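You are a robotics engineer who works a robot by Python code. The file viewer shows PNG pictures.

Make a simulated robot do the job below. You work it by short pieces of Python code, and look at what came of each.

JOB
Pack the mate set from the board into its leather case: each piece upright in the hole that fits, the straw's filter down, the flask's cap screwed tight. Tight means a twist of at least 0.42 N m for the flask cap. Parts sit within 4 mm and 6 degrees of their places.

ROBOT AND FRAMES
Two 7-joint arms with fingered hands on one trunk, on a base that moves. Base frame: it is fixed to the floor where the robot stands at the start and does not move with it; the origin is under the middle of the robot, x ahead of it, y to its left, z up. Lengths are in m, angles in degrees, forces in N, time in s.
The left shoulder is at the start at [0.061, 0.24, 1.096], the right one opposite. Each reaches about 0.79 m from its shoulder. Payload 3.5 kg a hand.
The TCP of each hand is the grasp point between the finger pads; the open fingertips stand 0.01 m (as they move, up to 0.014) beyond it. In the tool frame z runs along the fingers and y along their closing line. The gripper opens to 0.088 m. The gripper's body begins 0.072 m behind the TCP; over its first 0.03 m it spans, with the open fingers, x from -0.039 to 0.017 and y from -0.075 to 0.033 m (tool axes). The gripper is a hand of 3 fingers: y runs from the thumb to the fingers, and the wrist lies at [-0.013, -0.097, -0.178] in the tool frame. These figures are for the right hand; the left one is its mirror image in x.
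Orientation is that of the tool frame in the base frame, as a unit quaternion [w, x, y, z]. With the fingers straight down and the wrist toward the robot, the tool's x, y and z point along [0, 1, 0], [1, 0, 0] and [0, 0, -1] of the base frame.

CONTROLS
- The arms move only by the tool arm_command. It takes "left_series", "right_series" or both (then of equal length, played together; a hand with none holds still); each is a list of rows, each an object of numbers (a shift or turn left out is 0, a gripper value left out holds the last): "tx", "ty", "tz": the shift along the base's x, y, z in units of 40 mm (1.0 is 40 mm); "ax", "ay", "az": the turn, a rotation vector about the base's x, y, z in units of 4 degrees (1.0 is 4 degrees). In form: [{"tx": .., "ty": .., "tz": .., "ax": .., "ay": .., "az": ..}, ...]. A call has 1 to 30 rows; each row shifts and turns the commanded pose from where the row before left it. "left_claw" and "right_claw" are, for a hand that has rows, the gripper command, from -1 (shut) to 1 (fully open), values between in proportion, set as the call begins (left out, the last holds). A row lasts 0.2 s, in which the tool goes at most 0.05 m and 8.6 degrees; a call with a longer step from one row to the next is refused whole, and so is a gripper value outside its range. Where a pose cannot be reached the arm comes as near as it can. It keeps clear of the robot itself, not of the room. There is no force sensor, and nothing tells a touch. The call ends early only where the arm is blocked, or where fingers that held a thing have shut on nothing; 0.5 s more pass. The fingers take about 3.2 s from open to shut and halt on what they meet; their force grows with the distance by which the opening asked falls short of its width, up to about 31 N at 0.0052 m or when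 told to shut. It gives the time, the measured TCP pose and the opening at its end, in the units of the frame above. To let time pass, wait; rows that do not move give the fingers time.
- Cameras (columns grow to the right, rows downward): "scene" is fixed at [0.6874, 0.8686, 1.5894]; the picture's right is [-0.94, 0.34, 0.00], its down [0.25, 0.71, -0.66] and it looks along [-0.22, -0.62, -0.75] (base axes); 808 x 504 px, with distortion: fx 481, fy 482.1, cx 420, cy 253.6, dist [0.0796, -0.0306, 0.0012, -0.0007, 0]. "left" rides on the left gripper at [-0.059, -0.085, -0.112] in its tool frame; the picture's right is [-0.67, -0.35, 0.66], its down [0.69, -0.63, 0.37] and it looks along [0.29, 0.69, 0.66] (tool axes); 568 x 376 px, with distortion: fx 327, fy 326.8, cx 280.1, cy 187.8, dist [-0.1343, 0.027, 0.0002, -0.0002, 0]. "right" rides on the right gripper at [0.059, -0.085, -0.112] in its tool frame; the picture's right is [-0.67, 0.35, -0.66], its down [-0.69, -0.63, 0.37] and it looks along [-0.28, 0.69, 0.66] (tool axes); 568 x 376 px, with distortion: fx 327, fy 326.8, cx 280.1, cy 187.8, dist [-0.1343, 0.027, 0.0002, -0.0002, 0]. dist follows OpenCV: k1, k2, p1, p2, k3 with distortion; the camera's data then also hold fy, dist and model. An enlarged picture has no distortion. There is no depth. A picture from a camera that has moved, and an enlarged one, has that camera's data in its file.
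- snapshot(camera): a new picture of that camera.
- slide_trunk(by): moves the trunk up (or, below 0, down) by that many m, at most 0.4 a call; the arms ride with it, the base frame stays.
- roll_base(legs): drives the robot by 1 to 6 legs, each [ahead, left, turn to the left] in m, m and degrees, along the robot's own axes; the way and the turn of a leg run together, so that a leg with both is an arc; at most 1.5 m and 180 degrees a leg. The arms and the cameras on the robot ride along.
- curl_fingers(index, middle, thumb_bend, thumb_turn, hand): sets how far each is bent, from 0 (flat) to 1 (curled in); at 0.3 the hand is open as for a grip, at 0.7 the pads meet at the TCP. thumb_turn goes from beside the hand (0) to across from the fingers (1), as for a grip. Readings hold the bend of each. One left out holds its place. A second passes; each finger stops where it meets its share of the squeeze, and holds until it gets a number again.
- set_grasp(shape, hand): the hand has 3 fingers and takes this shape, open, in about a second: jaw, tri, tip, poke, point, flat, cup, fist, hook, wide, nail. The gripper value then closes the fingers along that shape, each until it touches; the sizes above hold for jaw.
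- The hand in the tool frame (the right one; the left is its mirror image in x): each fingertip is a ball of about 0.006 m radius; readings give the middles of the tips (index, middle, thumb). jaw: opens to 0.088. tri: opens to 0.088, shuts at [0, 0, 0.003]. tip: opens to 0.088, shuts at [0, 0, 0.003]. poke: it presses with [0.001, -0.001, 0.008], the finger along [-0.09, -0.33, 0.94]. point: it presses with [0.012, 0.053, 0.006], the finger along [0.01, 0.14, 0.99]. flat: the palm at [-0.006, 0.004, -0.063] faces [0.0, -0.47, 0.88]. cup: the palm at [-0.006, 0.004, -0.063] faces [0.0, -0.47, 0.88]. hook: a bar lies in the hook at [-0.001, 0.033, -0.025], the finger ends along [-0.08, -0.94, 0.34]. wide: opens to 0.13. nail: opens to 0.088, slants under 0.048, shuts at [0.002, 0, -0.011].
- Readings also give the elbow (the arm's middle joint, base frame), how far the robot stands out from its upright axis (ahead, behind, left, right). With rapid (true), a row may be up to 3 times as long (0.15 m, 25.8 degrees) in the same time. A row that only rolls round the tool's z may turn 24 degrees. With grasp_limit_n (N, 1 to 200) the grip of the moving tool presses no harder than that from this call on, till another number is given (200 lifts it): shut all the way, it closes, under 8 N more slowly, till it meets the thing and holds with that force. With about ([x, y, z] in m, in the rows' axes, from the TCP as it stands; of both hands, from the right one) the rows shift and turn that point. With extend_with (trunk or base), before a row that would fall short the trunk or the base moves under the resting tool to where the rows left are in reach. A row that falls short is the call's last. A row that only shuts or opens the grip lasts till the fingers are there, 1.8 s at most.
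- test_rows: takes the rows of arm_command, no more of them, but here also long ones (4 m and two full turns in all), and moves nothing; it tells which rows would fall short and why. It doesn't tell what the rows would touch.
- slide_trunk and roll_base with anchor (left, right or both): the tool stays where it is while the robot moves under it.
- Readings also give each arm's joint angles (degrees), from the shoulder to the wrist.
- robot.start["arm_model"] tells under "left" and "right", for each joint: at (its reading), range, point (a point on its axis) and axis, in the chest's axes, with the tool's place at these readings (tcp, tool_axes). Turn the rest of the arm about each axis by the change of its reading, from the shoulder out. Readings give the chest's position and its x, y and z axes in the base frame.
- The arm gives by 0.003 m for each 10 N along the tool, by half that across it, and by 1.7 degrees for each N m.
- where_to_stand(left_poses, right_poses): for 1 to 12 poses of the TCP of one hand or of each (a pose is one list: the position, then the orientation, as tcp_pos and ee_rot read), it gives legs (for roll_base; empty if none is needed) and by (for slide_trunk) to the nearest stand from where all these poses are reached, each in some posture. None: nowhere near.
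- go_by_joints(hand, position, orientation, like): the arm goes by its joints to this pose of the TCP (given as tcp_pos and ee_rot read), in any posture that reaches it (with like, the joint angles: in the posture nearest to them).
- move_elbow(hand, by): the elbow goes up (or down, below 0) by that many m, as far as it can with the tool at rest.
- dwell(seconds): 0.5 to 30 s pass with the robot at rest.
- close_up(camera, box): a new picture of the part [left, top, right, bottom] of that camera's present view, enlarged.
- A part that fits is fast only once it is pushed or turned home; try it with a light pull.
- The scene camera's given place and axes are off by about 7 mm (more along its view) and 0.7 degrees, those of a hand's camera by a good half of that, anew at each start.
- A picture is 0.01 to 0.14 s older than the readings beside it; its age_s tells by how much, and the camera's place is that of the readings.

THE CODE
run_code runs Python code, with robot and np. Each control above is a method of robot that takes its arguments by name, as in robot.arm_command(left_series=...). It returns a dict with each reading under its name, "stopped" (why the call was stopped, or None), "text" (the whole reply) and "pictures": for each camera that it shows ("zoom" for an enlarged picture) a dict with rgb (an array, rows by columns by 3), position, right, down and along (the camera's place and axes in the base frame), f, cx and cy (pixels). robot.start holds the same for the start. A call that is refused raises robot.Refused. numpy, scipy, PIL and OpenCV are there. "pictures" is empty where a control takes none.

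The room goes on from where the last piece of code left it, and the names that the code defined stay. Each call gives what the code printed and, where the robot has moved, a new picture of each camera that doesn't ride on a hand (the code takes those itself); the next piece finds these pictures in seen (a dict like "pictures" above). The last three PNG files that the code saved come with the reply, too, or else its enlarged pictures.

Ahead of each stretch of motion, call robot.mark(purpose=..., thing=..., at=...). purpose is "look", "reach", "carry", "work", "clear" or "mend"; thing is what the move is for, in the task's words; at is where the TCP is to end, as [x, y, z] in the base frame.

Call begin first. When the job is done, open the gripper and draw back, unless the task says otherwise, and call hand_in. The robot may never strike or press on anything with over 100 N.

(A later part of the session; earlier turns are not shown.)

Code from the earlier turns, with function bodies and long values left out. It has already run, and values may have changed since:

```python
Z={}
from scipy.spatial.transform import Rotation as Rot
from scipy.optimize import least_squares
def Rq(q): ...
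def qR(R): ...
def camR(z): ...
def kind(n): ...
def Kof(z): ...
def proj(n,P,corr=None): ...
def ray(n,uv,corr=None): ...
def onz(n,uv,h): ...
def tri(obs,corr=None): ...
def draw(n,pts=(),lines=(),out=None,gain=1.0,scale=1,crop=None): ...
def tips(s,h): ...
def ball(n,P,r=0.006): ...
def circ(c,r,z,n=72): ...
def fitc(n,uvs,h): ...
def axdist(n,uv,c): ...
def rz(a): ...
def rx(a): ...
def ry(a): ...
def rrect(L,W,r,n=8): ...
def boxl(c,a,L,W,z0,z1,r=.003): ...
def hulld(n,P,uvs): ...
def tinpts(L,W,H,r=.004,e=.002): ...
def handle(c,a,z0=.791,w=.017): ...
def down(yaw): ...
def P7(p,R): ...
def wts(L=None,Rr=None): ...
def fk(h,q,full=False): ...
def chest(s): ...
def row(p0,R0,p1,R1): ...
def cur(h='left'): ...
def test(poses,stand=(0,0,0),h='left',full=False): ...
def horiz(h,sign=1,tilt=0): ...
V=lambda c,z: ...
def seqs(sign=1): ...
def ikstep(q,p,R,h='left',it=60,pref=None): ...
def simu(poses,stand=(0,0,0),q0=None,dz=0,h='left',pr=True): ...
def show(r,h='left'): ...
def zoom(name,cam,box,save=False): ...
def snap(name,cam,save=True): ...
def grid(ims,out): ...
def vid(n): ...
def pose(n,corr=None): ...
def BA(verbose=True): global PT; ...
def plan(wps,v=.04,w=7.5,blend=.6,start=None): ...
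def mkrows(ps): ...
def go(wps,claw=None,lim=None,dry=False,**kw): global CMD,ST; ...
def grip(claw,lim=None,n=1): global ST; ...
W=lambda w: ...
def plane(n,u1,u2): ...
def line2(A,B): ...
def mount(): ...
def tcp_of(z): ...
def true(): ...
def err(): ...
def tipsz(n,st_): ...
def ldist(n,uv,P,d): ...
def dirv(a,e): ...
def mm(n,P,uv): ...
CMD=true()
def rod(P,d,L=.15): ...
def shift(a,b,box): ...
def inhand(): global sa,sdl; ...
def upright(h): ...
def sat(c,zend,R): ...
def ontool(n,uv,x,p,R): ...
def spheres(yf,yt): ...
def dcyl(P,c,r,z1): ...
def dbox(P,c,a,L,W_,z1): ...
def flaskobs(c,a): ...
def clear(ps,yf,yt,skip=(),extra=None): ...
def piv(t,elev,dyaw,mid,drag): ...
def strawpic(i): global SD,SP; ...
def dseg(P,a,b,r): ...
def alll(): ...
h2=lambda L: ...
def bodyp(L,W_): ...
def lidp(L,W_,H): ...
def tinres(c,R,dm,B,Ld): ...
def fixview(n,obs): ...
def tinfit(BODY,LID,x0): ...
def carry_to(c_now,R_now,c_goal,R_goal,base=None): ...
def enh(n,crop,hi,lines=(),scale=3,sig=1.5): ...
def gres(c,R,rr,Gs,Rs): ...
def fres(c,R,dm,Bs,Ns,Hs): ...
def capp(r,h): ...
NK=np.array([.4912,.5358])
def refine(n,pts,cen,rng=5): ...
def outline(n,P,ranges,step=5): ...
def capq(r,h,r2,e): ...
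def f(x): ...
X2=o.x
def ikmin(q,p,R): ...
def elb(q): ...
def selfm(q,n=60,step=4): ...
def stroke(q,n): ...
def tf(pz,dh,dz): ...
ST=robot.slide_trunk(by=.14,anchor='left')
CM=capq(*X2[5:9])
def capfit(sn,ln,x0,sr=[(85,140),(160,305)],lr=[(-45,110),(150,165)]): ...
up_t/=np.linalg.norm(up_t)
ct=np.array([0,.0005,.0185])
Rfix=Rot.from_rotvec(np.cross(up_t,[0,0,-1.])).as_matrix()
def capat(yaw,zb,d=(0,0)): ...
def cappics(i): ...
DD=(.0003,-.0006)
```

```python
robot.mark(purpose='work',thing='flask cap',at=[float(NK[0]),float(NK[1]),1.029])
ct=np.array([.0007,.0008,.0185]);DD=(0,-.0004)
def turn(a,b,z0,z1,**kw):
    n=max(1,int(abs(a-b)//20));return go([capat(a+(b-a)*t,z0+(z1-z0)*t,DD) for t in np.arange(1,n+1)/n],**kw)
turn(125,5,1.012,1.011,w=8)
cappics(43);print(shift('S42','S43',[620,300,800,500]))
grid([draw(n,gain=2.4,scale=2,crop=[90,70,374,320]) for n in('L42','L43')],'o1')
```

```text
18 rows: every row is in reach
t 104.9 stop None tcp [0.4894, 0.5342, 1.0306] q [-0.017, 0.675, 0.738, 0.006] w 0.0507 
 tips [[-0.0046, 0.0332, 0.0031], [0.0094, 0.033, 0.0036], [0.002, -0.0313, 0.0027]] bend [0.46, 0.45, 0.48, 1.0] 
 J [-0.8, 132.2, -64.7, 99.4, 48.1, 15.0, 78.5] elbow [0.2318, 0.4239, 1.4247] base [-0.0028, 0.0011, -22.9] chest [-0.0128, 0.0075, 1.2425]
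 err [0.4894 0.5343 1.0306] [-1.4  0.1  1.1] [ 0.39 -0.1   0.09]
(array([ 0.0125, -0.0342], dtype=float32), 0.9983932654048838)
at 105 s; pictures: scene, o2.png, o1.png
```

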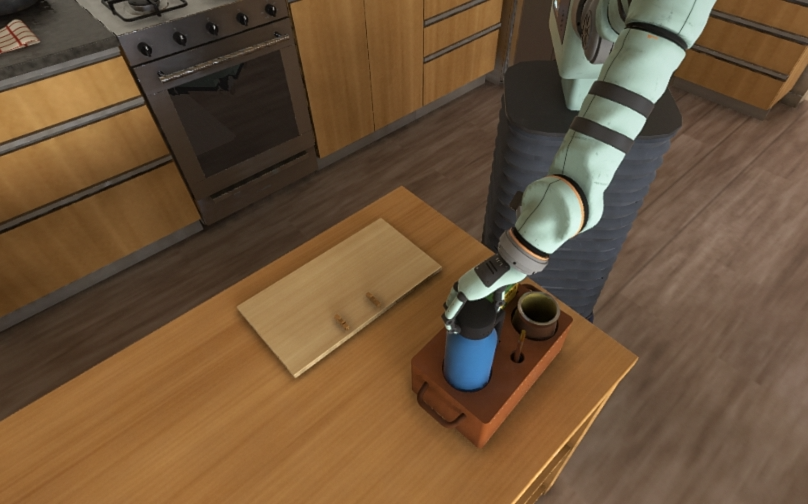

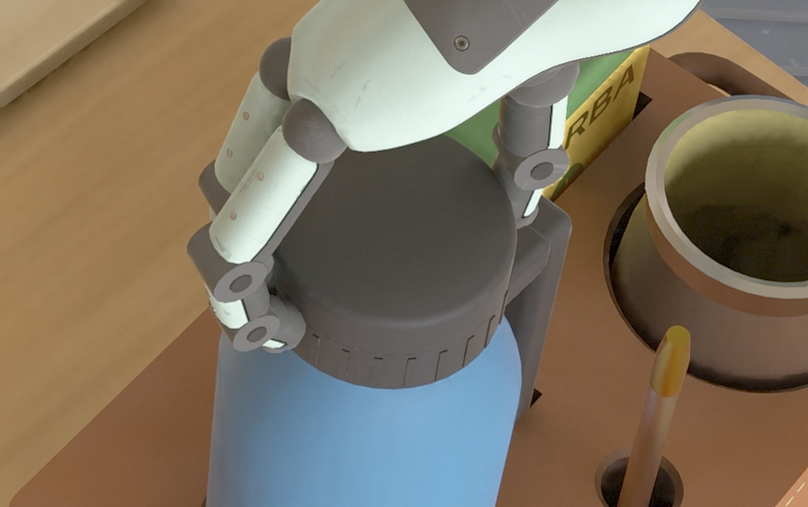

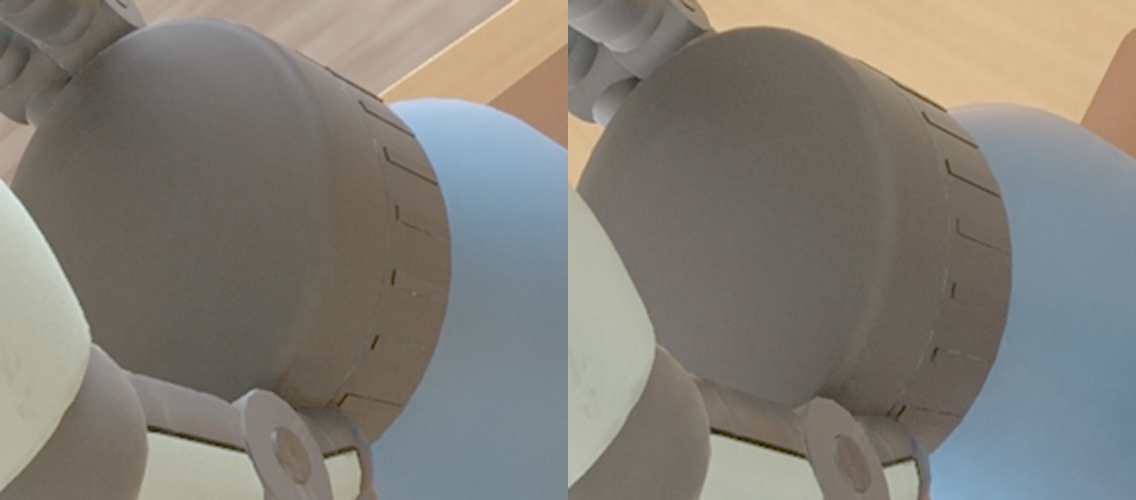

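```python
turn(5,-115,1.011,1.0098,w=8)
cappics(44);print(shift('S42','S44',[0,330,190,500]),[l for l in ST['text'].split('\n') if 'allow' in l])
grid([draw(n,gain=2.4,scale=2,crop=[90,70,374,320]) for n in('L43','L44')],'o1')
```

```text
18 rows: every row is in reach
t 108.9 stop None tcp [0.4899, 0.5348, 1.029] q [-0.005, 0.976, -0.216, 0.018] w 0.0492 
 tips [[-0.0034, 0.0323, 0.0027], [0.0094, 0.033, 0.0036], [-0.0004, -0.032, 0.0024]] bend [0.46, 0.46, 0.51, 0.99] 
 J [31.9, 93.0, -56.6, 33.2, -92.3, 136.8, -16.1] elbow [0.3026, 0.4517, 1.2565] base [-0.0028, 0.0011, -22.9] chest [-0.0104, 0.0078, 1.2434]
 err [0.4888 0.5373 1.0298] [-1.5  0.9  1.5] [-0.26 -0.33  0.15]
(array([-0.0863, -0.0792], dtype=float32), 0.9985090448569733) ["left joints allow a turn about the tool's z of: [360.0, -130.0]"]
at 109 s; pictures: scene, o2.png, o1.png
```

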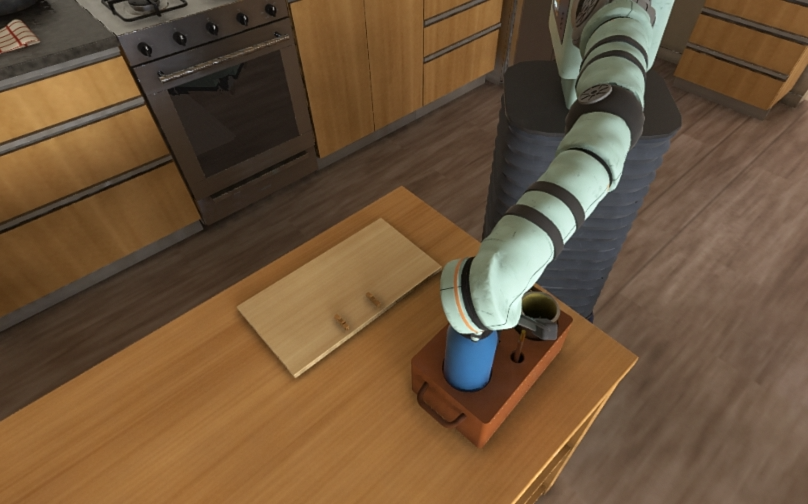

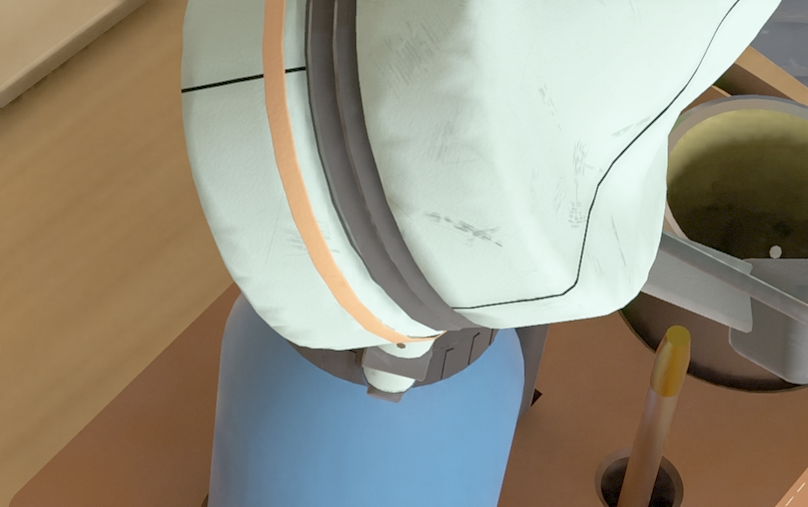

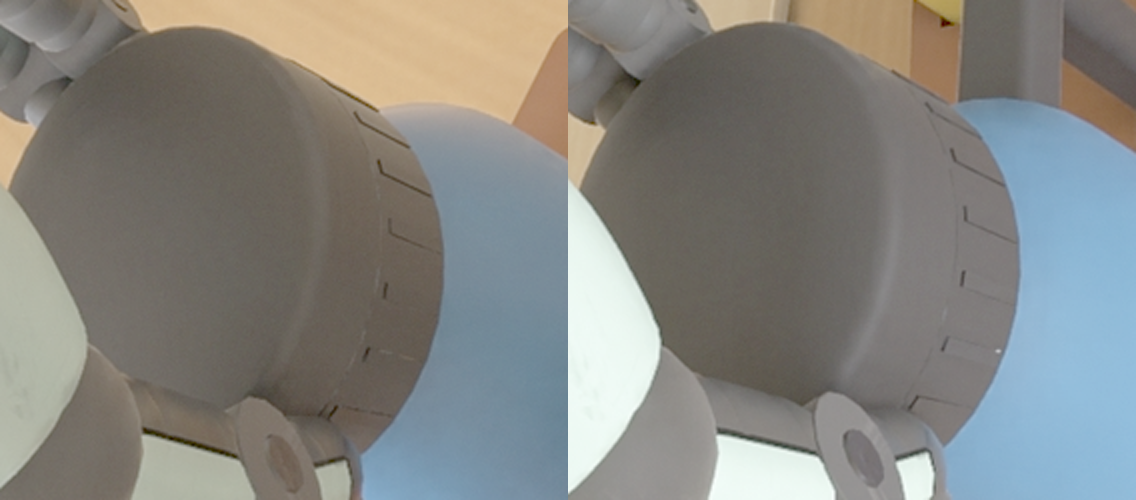

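```python
print(test([capat(a,1.009,DD) for a in range(-123,-355,-8)]))
zoom('Sref','scene',[405,330,585,455])
def casemove(i):
    zoom(f'Sk{i}','scene',[405,330,585,455]);print('case',shift('Sref',f'Sk{i}',[50,180,330,480])[0],shift('Sref',f'Sk{i}',[420,130,640,380])[0])
turn(-115,-165,1.0098,1.009,w=8)
cappics(45);casemove(45);print([l for l in ST['text'].split('\n') if 'allow' in l])
grid([draw(n,gain=2.4,scale=2,crop=[90,70,374,320]) for n in('L44','L45')],'o1')
```

```text
every row is in reach
9 rows: every row is in reach
t 111.1 stop None tcp [0.49, 0.5351, 1.0282] q [0.005, 0.794, -0.608, 0.018] w 0.0489 
 tips [[-0.0048, 0.0314, 0.003], [0.0088, 0.0328, 0.0028], [0.0002, -0.0316, 0.0018]] bend [0.46, 0.46, 0.52, 1.0] 
 J [51.6, 91.7, -77.9, 40.2, -120.1, 145.3, -63.7] elbow [0.3261, 0.4353, 1.2674] base [-0.0028, 0.0011, -22.9] chest [-0.0107, 0.0061, 1.2437]
 err [0.4902 0.5367 1.0273] [-1.2 -0.  -0.2] [-0.47 -0.   -0.02]
case [ 0.0705 -0.01  ] [-0.0231 -0.0241]
["left joints allow a turn about the tool's z of: [170.0, -210.0]"]
at 111 s; pictures: scene, o2.png, o1.png
```

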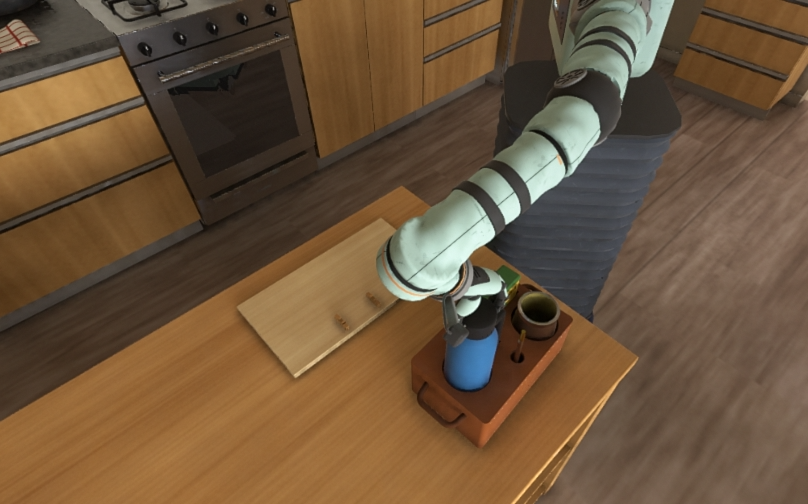

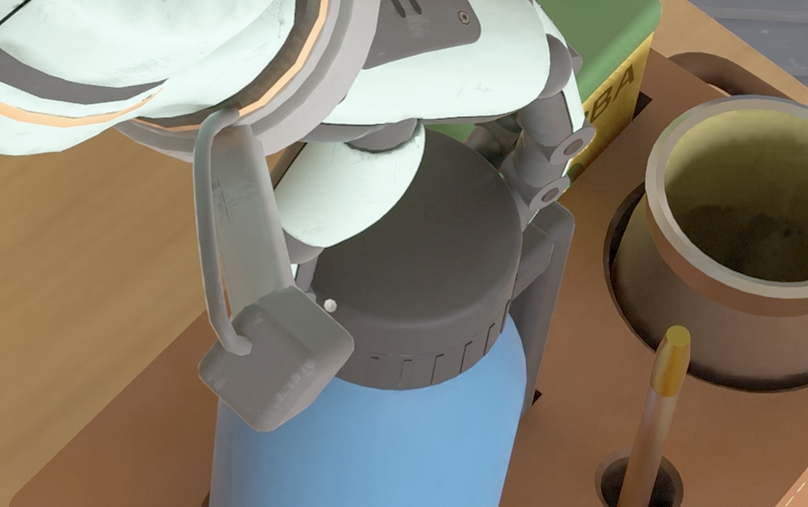

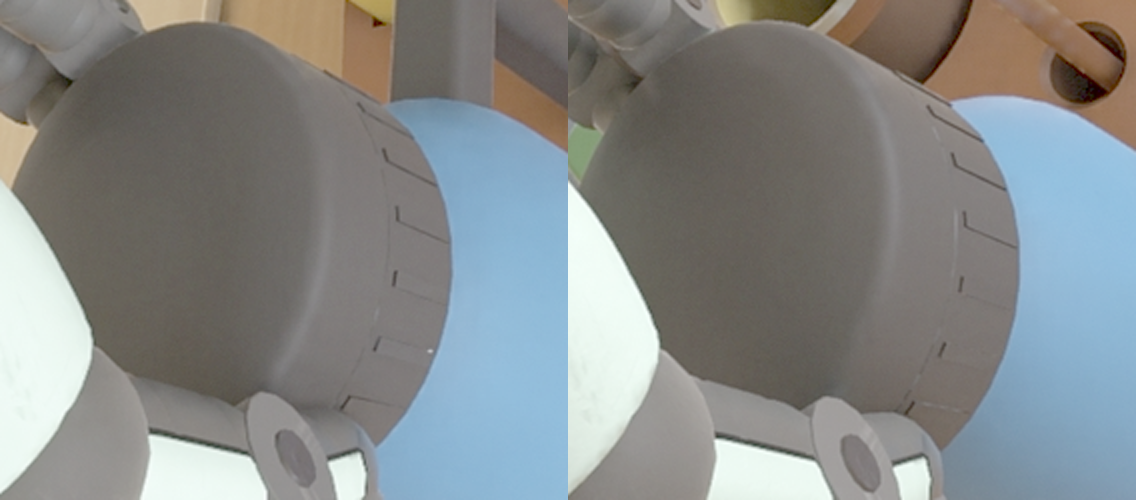

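```python
turn(-165,-202,1.009,1.0085,w=8)
cappics(46);casemove(46);print([l for l in ST['text'].split('\n') if 'allow' in l])
grid([draw(n,gain=2.4,scale=2,crop=[90,70,374,320]) for n in('L45','L46')],'o1')
```

```text
7 rows: every row is in reach
t 112.8 stop None tcp [0.4924, 0.5353, 1.0269] q [-0.008, -0.561, 0.828, -0.016] w 0.0489 
 tips [[-0.0048, 0.0314, 0.003], [0.0088, 0.0328, 0.0028], [0.0002, -0.0316, 0.0018]] bend [0.46, 0.46, 0.52, 1.0] 
 J [52.3, 98.9, -77.2, 63.1, -125.8, 130.0, -72.7] elbow [0.3031, 0.4494, 1.2979] base [-0.0028, 0.0011, -22.9] chest [-0.0107, 0.0065, 1.2437]
 err [0.4906 0.5359 1.0284] [-1.5 -0.4  1.5] [-0.45  0.19  0.27]
case [ 0.0077 -0.0369] [-0.0097 -0.0042]
["left joints allow a turn about the tool's z of: [130.0, -90.0]"]
at 113 s; pictures: scene, o2.png, o1.png
```

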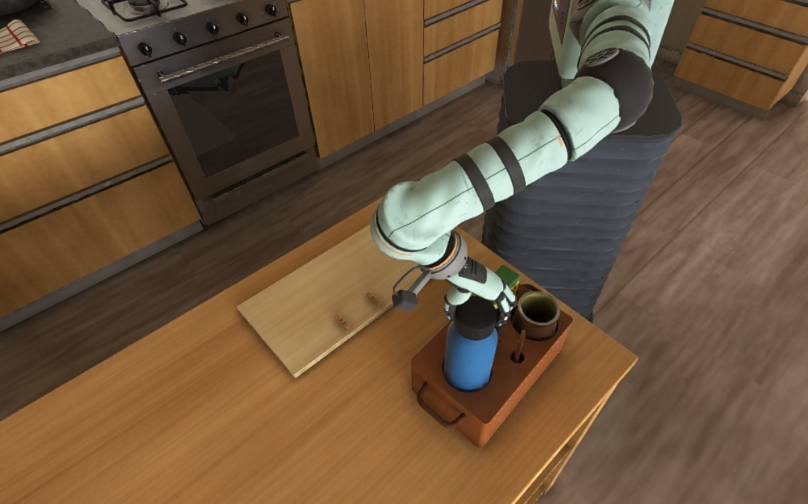

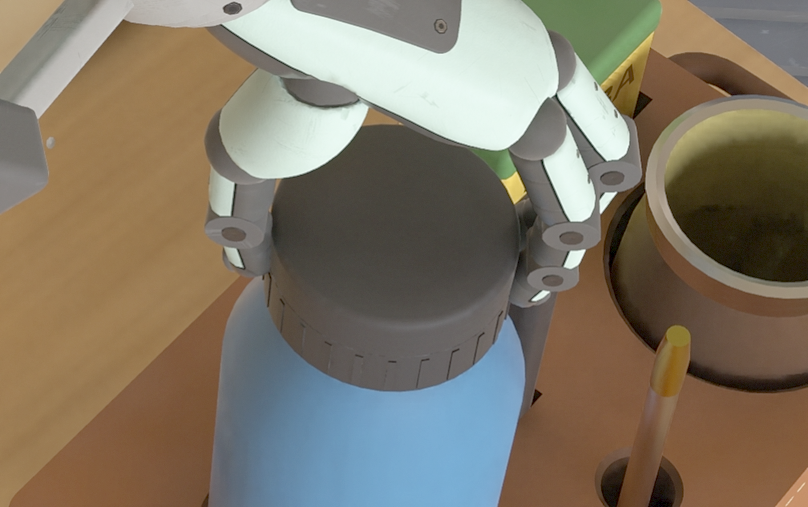

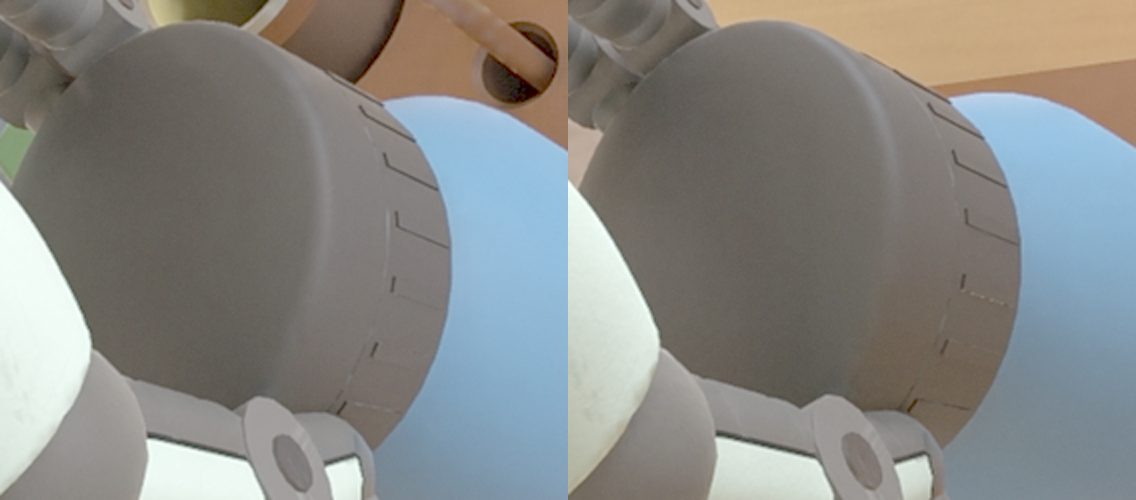

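```python
turn(-202,-239,1.0085,1.008,w=8)
cappics(47);casemove(47);print([l for l in ST['text'].split('\n') if 'allow' in l])
grid([draw(n,gain=2.4,scale=2,crop=[90,70,374,320]) for n in('L46','L47')],'o1')
```

```text
7 rows: every row is in reach
t 114.5 stop None tcp [0.492, 0.5354, 1.028] q [-0.014, -0.267, 0.963, -0.014] w 0.0496 
 tips [[-0.0048, 0.0314, 0.003], [0.0092, 0.033, 0.0034], [0.0002, -0.0316, 0.0018]] bend [0.46, 0.46, 0.5, 1.0] 
 J [48.9, 107.7, -75.6, 84.6, -128.7, 109.2, -80.4] elbow [0.2695, 0.4599, 1.3253] base [-0.0028, 0.0011, -22.9] chest [-0.0109, 0.0065, 1.2437]
 err [0.491  0.5357 1.0274] [-1.5  0.1  0.9] [-0.22  0.47  0.  ]
case [ 0.0295 -0.0574] [-0.0067 -0.0197]
["left joints allow a turn about the tool's z of: [90.0, -90.0]"]
at 114 s; pictures: scene, o2.png, o1.png
```

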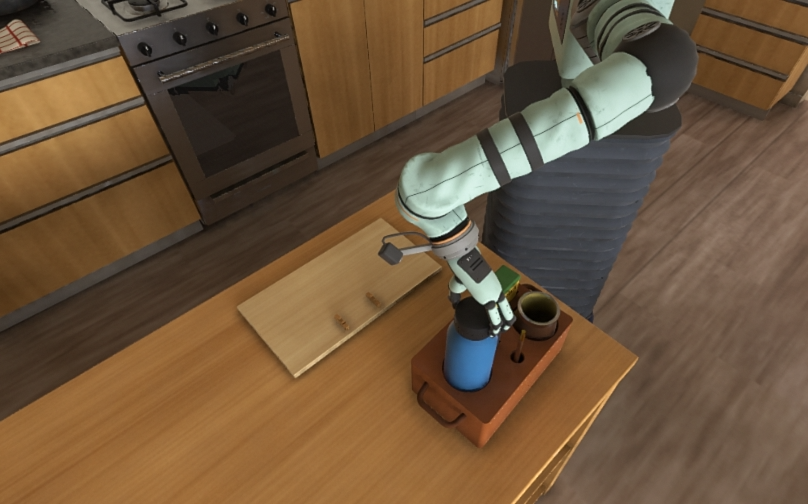

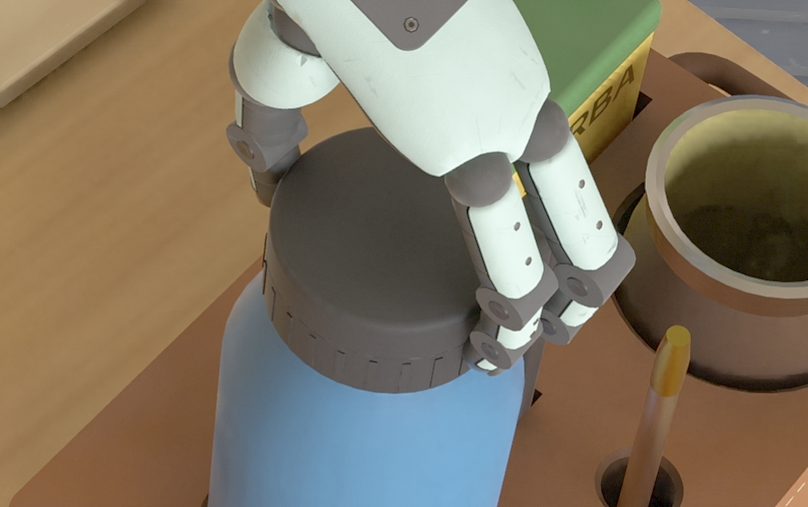

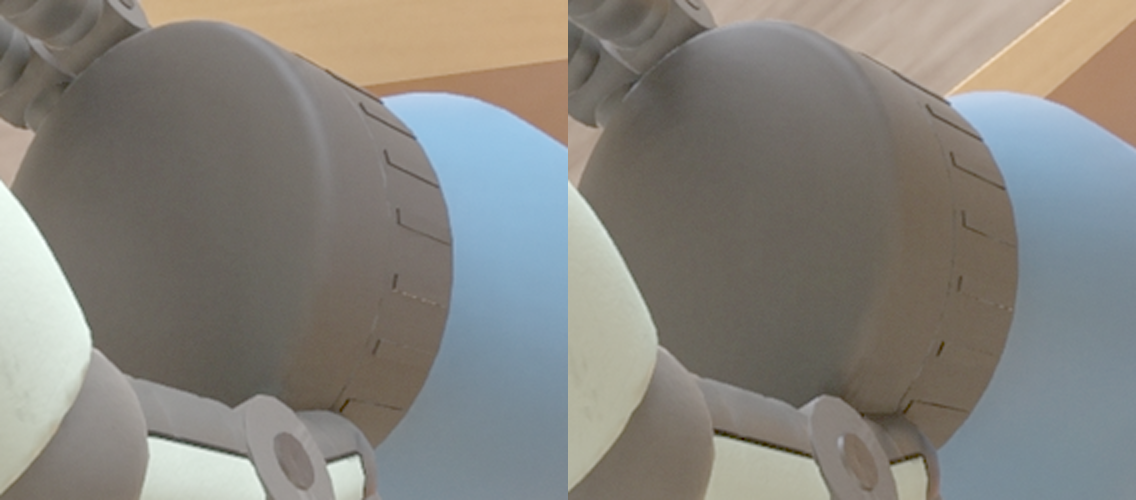

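```python
turn(-239,-276,1.008,1.0076,w=8)
cappics(48);casemove(48);print([l for l in ST['text'].split('\n') if 'allow' in l])
grid([draw(n,gain=2.4,scale=2,crop=[90,70,374,320]) for n in('L47','L48')],'o1')
```

```text
7 rows: every row is in reach
t 116.2 stop None tcp [0.4917, 0.5351, 1.0269] q [-0.016, 0.05, 0.999, -0.005] w 0.0494 
 tips [[-0.0048, 0.0314, 0.003], [0.0092, 0.033, 0.0034], [0.0011, -0.0324, 0.0019]] bend [0.46, 0.45, 0.5, 1.0] 
 J [44.8, 117.7, -77.3, 100.8, -129.5, 80.4, -87.6] elbow [0.2326, 0.4678, 1.3591] base [-0.0028, 0.0011, -22.9] chest [-0.0116, 0.0065, 1.2439]
 err [0.4919 0.5362 1.0268] [-0.4  1.4  0.7] [0.41 0.24 0.17]
case [-0.0036 -0.0144] [-0.0432  0.0129]
["left joints allow a turn about the tool's z of: [60.0, -120.0]"]
at 116 s; pictures: scene, o2.png, o1.png
```

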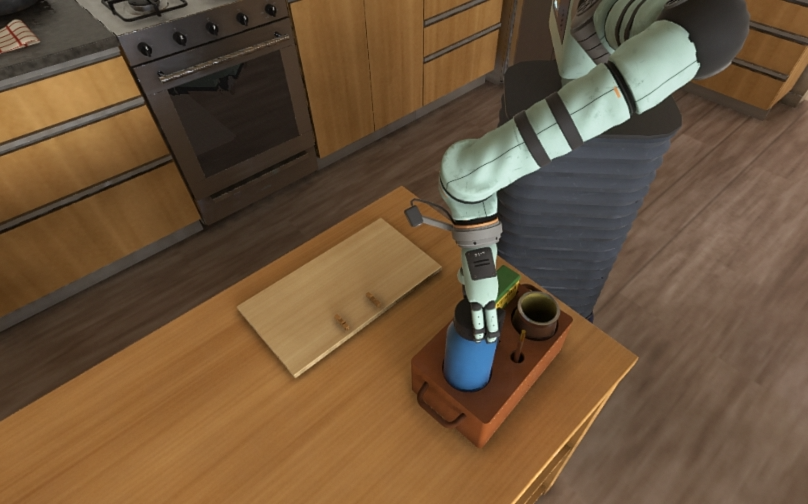

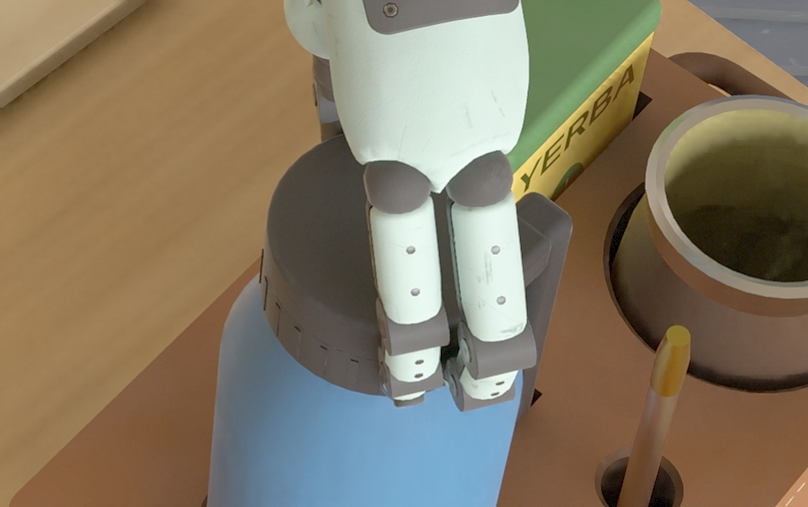

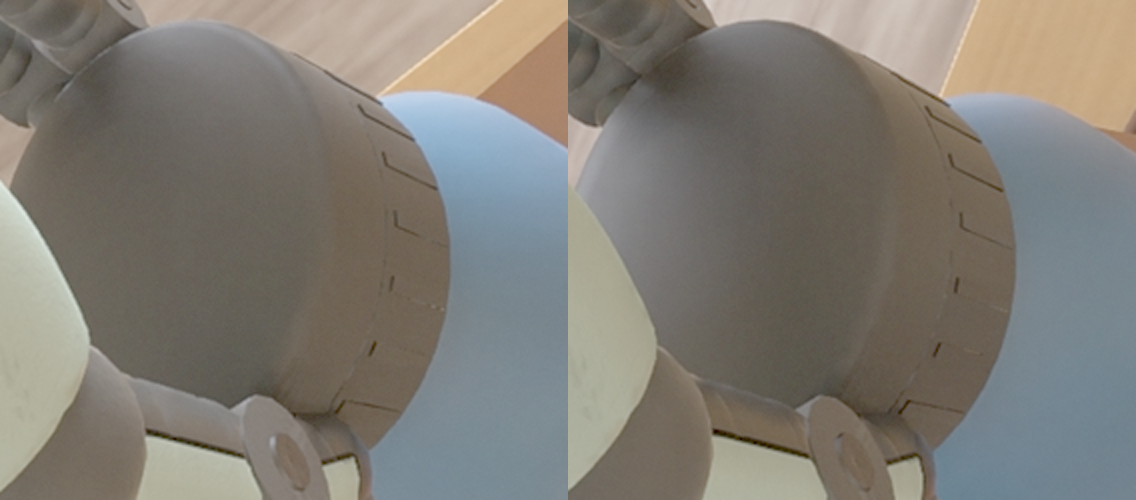

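```python
print(test([capat(a,1.007,DD) for a in range(-284,-450,-8)]))
turn(-276,-313,1.0076,1.0072,w=8)
cappics(49);casemove(49);print([l for l in ST['text'].split('\n') if 'allow' in l])
grid([draw(n,gain=2.4,scale=2,crop=[90,70,374,320]) for n in('L48','L49')],'o1')
```

```text
every row is in reach
7 rows: every row is in reach
t 117.8 stop None tcp [0.4913, 0.535, 1.0263] q [-0.018, 0.364, 0.931, -0.001] w 0.0504 
 tips [[-0.0041, 0.0328, 0.0033], [0.0092, 0.033, 0.0034], [-0.0001, -0.0316, 0.0026]] bend [0.46, 0.45, 0.49, 1.0] 
 J [42.7, 126.3, -84.1, 107.2, -126.4, 44.4, -100.4] elbow [0.1945, 0.4615, 1.3889] base [-0.0028, 0.0011, -22.9] chest [-0.0121, 0.0077, 1.2439]
 err [0.4915 0.5351 1.0276] [-0.2  0.8  1.9] [0.29 0.21 0.21]
case [-0.0631 -0.017 ] [-0.0948  0.0303]
["left joints allow a turn about the tool's z of: [20.0, -190.0]"]
at 118 s; pictures: scene, o2.png, o1.png
```

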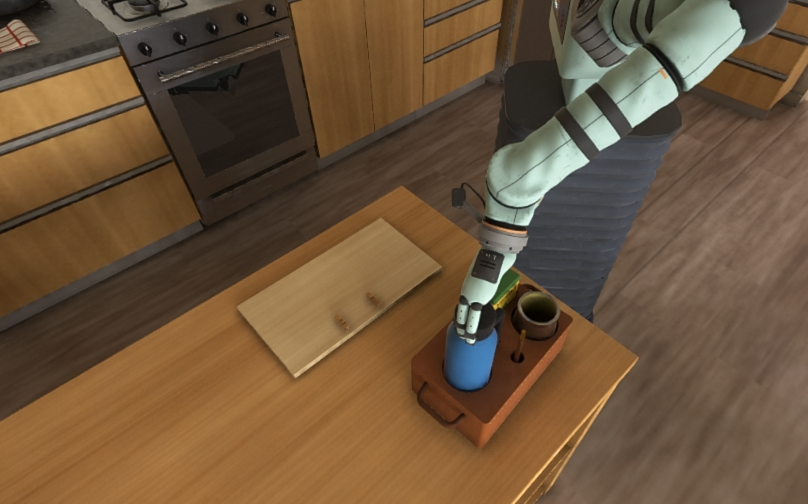

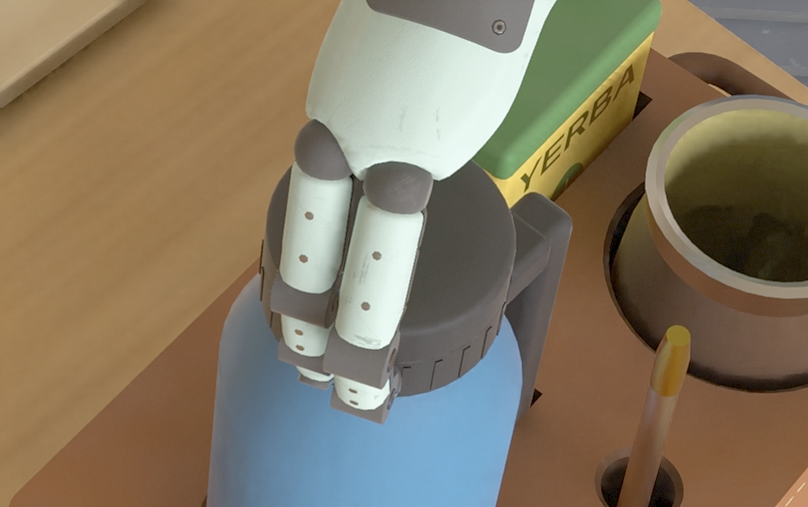

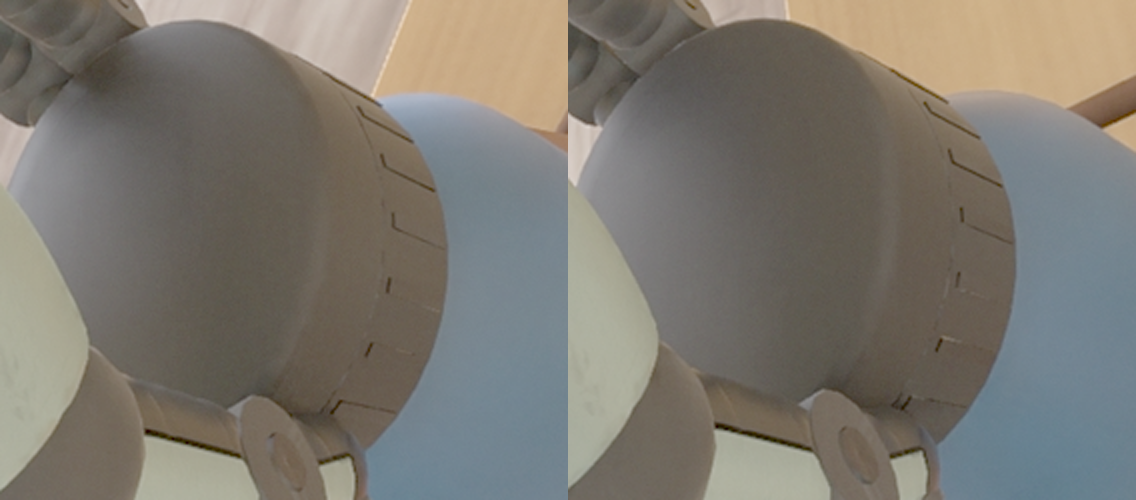

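```python
print(test([capat(a,1.007,DD) for a in range(-318,-460,-5)]))
turn(-313,-333,1.0072,1.007,w=6)
cappics(50);casemove(50);print([l for l in ST['text'].split('\n') if 'allow' in l])
grid([draw(n,gain=2.4,scale=2,crop=[90,70,374,320]) for n in('L49','L50')],'o1')
```

```text
every row is in reach
6 rows: every row is in reach
t 119.4 stop None tcp [0.4909, 0.5351, 1.0258] q [-0.018, 0.522, 0.853, 0.004] w 0.0504 
 tips [[-0.0041, 0.0328, 0.0033], [0.0092, 0.033, 0.0034], [-0.0001, -0.0316, 0.0026]] bend [0.46, 0.45, 0.49, 1.0] 
 J [44.2, 128.4, -89.9, 105.5, -116.7, 24.4, -117.6] elbow [0.1848, 0.4631, 1.3945] base [-0.0028, 0.0011, -22.9] chest [-0.0139, 0.0073, 1.2447]
 err [0.4914 0.5354 1.0262] [0.  1.3 0.7] [ 0.46 -0.02  0.12]
case [-0.035  -0.0429] [-0.1085  0.0514]
["left joints allow a turn about the tool's z of: [0.0, -260.0]"]
at 119 s; pictures: scene, o2.png, o1.png
```

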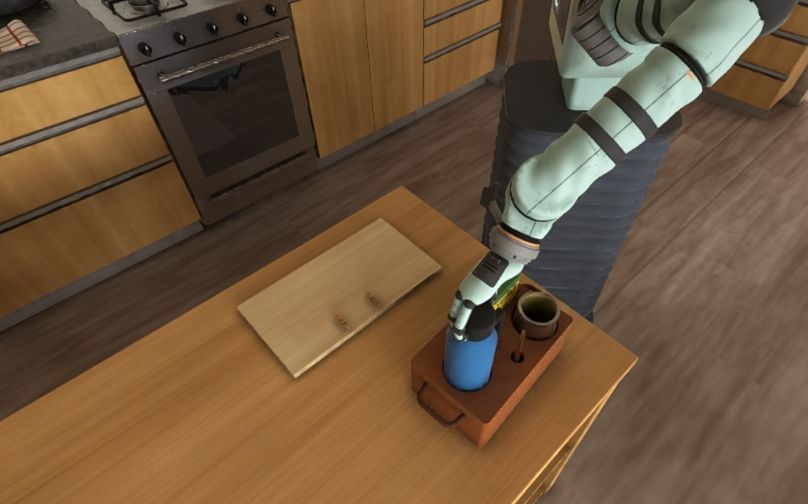

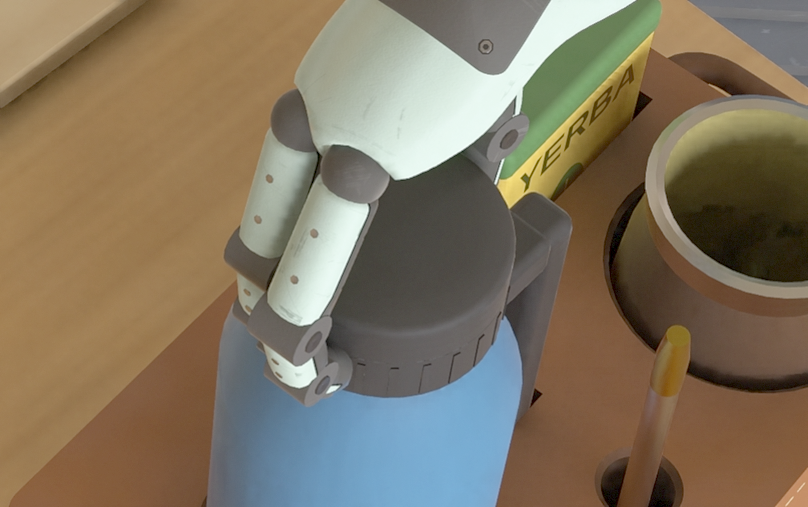

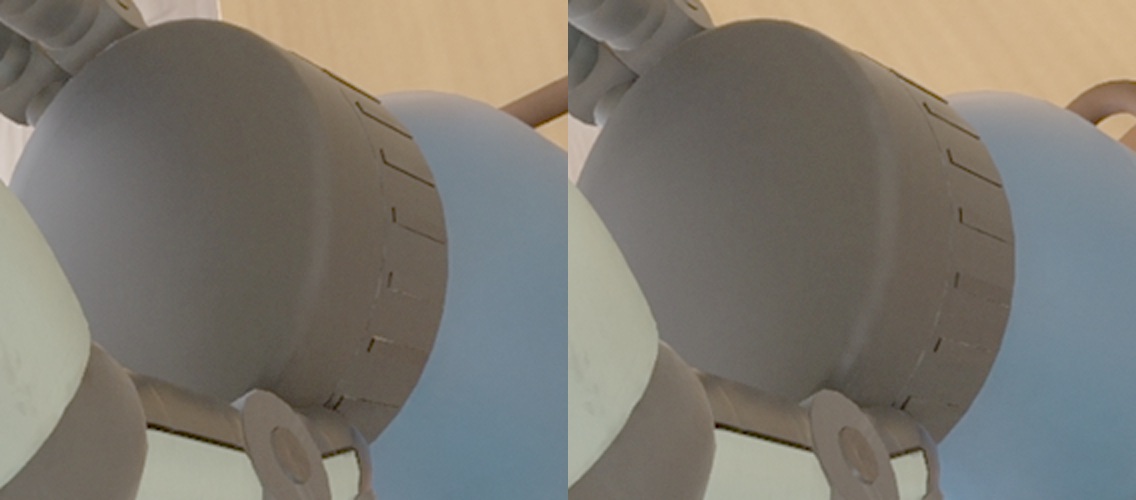

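```python
simu([capat(a,1.007,DD) for a in range(-348,-470,-15)])
turn(-333,-370,1.007,1.0066,w=6)
cappics(51);casemove(51);print([l for l in ST['text'].split('\n') if 'allow' in l])
grid([draw(n,gain=2.4,scale=2,crop=[90,70,374,320]) for n in('L50','L51')],'o1')
```

```text
[  47.  127.  -94.  100.  -78.   14. -164.] err 0.000 elbow [0.18 0.47 1.39] wrist [0.4  0.52 1.21]
    [ 110.  137. -131.   92.  -89.   42. -172.] err 0.106 elbow [0.13 0.5  1.29] wrist [0.4  0.55 1.21]
    [ 131.  141. -137.   80.  -89.   60. -172.] err 0.221 elbow [0.14 0.5  1.25] wrist [0.41 0.58 1.21]
    [ 149.  138. -147.   61.  -89.   77. -172.] err 0.329 elbow [0.18 0.49 1.23] wrist [0.44 0.62 1.21]
    [ 170.  138. -147.   15. -103.  105. -172.] err 0.533 elbow [0.23 0.47 1.22] wrist [0.35 0.73 1.17]
    [ 169.  142. -146.   15. -100.  123. -172.] err 0.612 elbow [0.22 0.47 1.21] wrist [0.33 0.73 1.14]
    [ 170.  122. -147.    2. -164.  147.  -10.] err 0.290 elbow [0.24 0.47 1.31] wrist [0.33 0.75 1.31]
    [ 170.  124. -147.    2. -164.  154.  -29.] err 0.272 elbow [0.24 0.47 1.3 ] wrist [0.32 0.75 1.3 ]
    [ 170.  125. -147.    2. -164.  160.  -46.] err 0.245 elbow [0.24 0.47 1.29] wrist [0.32 0.75 1.28]
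9 rows: every row is in reach
t 122.2 stop None tcp [0.4919, 0.5349, 1.026] q [-0.015, 0.764, 0.645, 0.008] w 0.0496 
 tips [[-0.0041, 0.0328, 0.0033], [0.0092, 0.033, 0.0034], [0.0, -0.0319, 0.002]] bend [0.46, 0.45, 0.5, 1.0] 
 J [-14.4, 131.4, -58.7, 92.8, -116.0, -33.6, -101.5] elbow [0.2524, 0.4207, 1.4153] base [-0.0028, 0.0011, -22.9] chest [-0.0113, 0.0075, 1.2423]
 err [0.4914 0.5348 1.0255] [0.8 0.5 0.4] [ 0.38 -0.31  0.17]
case [-0.1079 -0.0177] [-0.1734  0.0928]
["left joints allow a turn about the tool's z of: [60.0, -20.0]"]
at 122 s; pictures: scene, o2.png, o1.png
```

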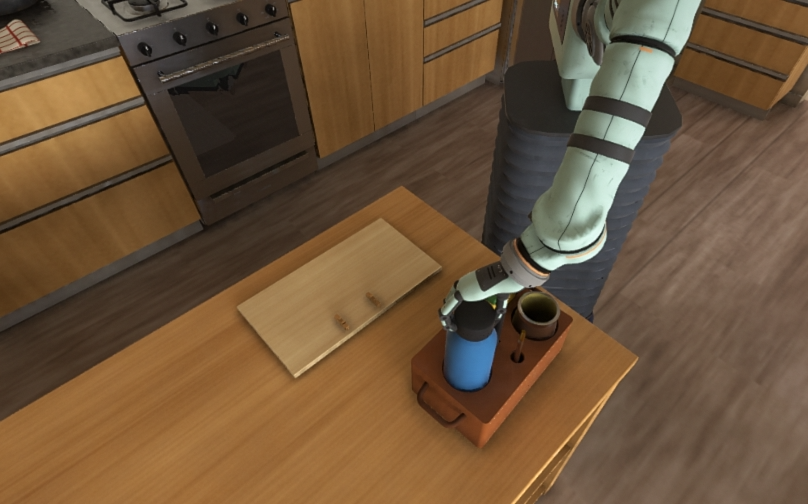

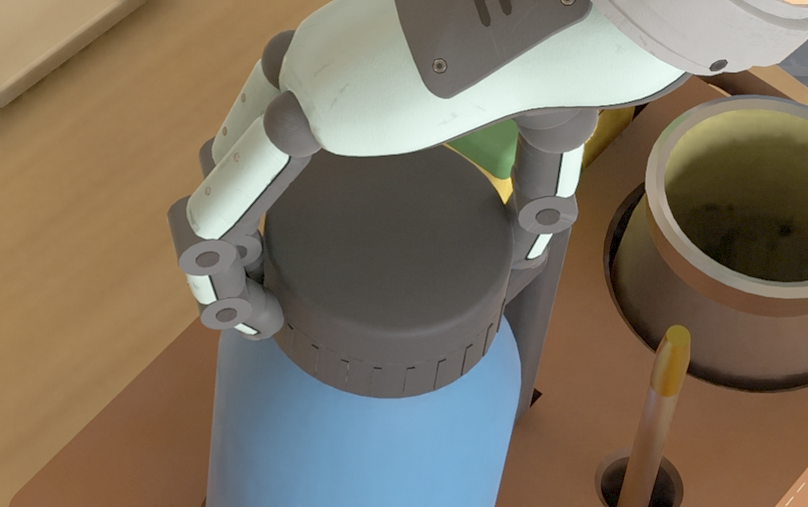

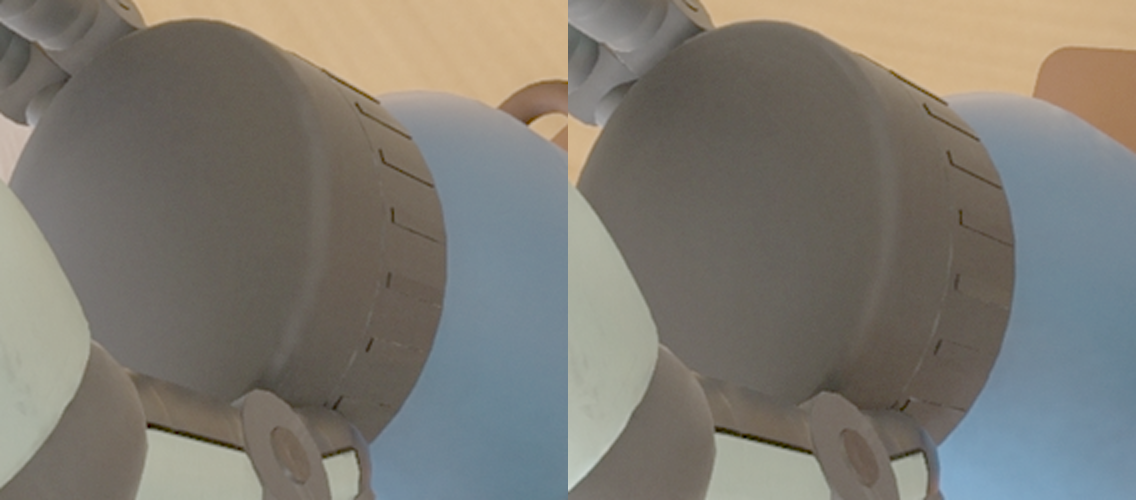

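```python
print(test([capat(a,1.006,DD) for a in range(-376,-550,-6)]))
turn(-370,-422,1.0066,1.006,w=7)
cappics(52);casemove(52);print([l for l in ST['text'].split('\n') if 'allow' in l])
grid([draw(n,gain=2.4,scale=2,crop=[90,70,374,320]) for n in('L51','L52')],'o1')
```

```text
left hand would fall short: row 27, 28, 29 (row 27: joint 3, 5 at its end (1 is at the shoulder); short by 0.001 m and 5.0 degrees; another posture of the arm reaches the last pose; with extend_with the robot looks for a place fro
10 rows: every row is in reach
t 124.4 stop None tcp [0.4906, 0.5352, 1.0254] q [-0.01, 0.97, 0.243, 0.013] w 0.0498 
 tips [[-0.0036, 0.0324, 0.0025], [0.0092, 0.0321, 0.0041], [0.0, -0.0319, 0.002]] bend [0.46, 0.46, 0.49, 1.0] 
 J [-17.4, 114.6, -42.4, 63.3, -146.6, -78.1, -95.4] elbow [0.2503, 0.463, 1.3434] base [-0.0028, 0.0011, -22.9] chest [-0.0109, 0.0077, 1.2423]
 err [0.4903 0.5364 1.0257] [0.4 1.1 1.2] [-0.07 -0.28  0.21]
case [-0.1124 -0.1379] [-0.2514  0.1331]
["left joints allow a turn about the tool's z of: [90.0, -70.0]"]
at 124 s; pictures: scene, o2.png, o1.png
```

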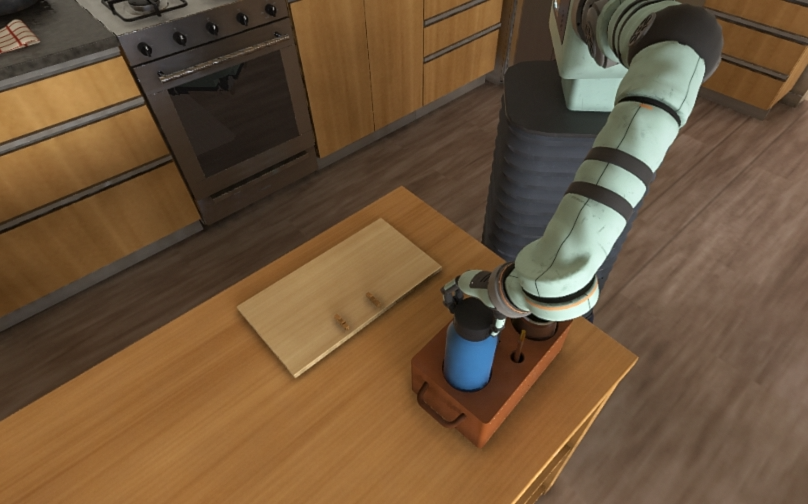

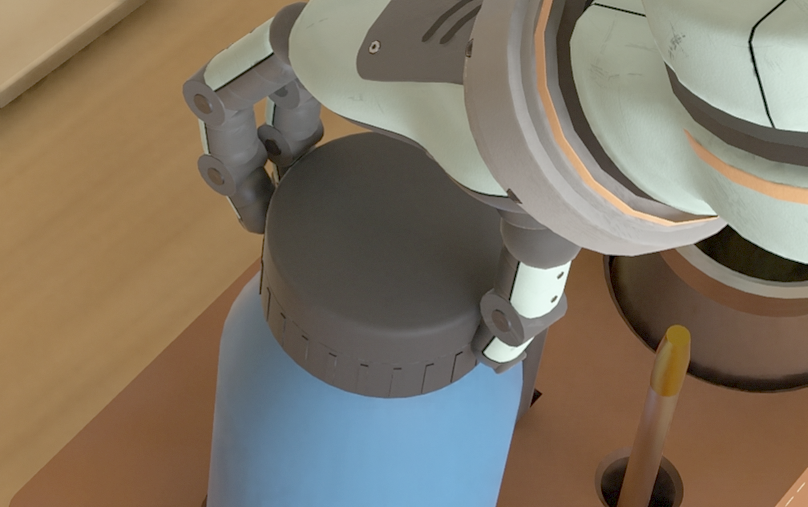

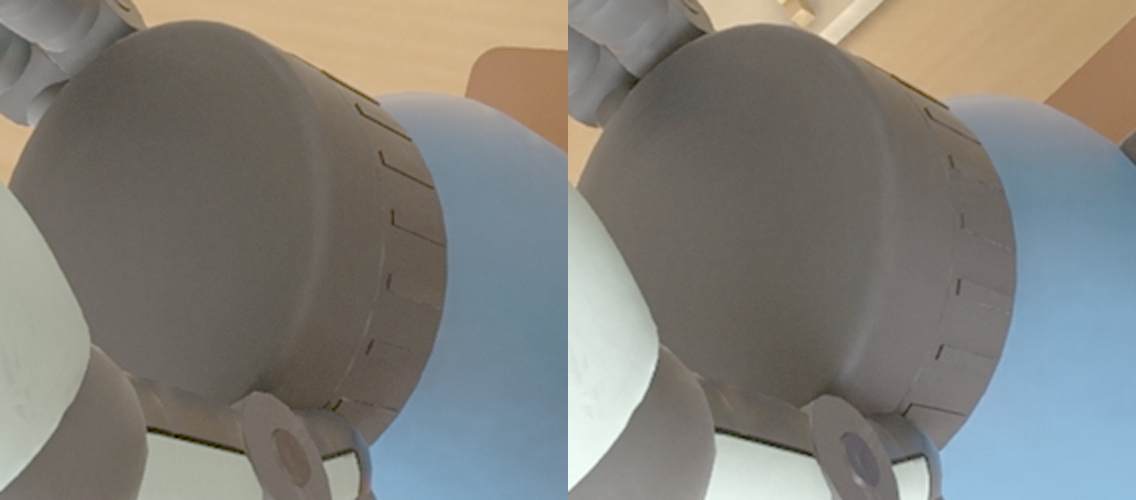

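```python
turn(-422,-459,1.006,1.0056,w=7)
cappics(53);casemove(53);print([l for l in ST['text'].split('\n') if 'allow' in l])
grid([draw(n,gain=2.4,scale=2,crop=[90,70,374,320]) for n in('L52','L53')],'o1')
```

```text
8 rows: every row is in reach
t 126.4 stop None tcp [0.4889, 0.5353, 1.0244] q [-0.006, 0.997, -0.077, 0.019] w 0.0486 
 tips [[-0.0049, 0.0324, 0.0033], [0.0087, 0.0329, 0.0038], [0.0014, -0.0323, 0.0016]] bend [0.46, 0.46, 0.52, 1.0] 
 J [25.7, 99.2, -62.5, 42.0, -164.2, -117.1, -94.3] elbow [0.2812, 0.4634, 1.275] base [-0.0028, 0.0011, -22.9] chest [-0.0108, 0.0072, 1.2423]
 err [0.4882 0.5352 1.0252] [-1.9 -0.9  1.1] [-0.22 -0.62  0.2 ]
case [ 0.0367 -0.2304] [-0.2823  0.1382]
["left joints allow a turn about the tool's z of: [60.0, -360.0]"]
at 126 s; pictures: scene, o2.png, o1.png
```

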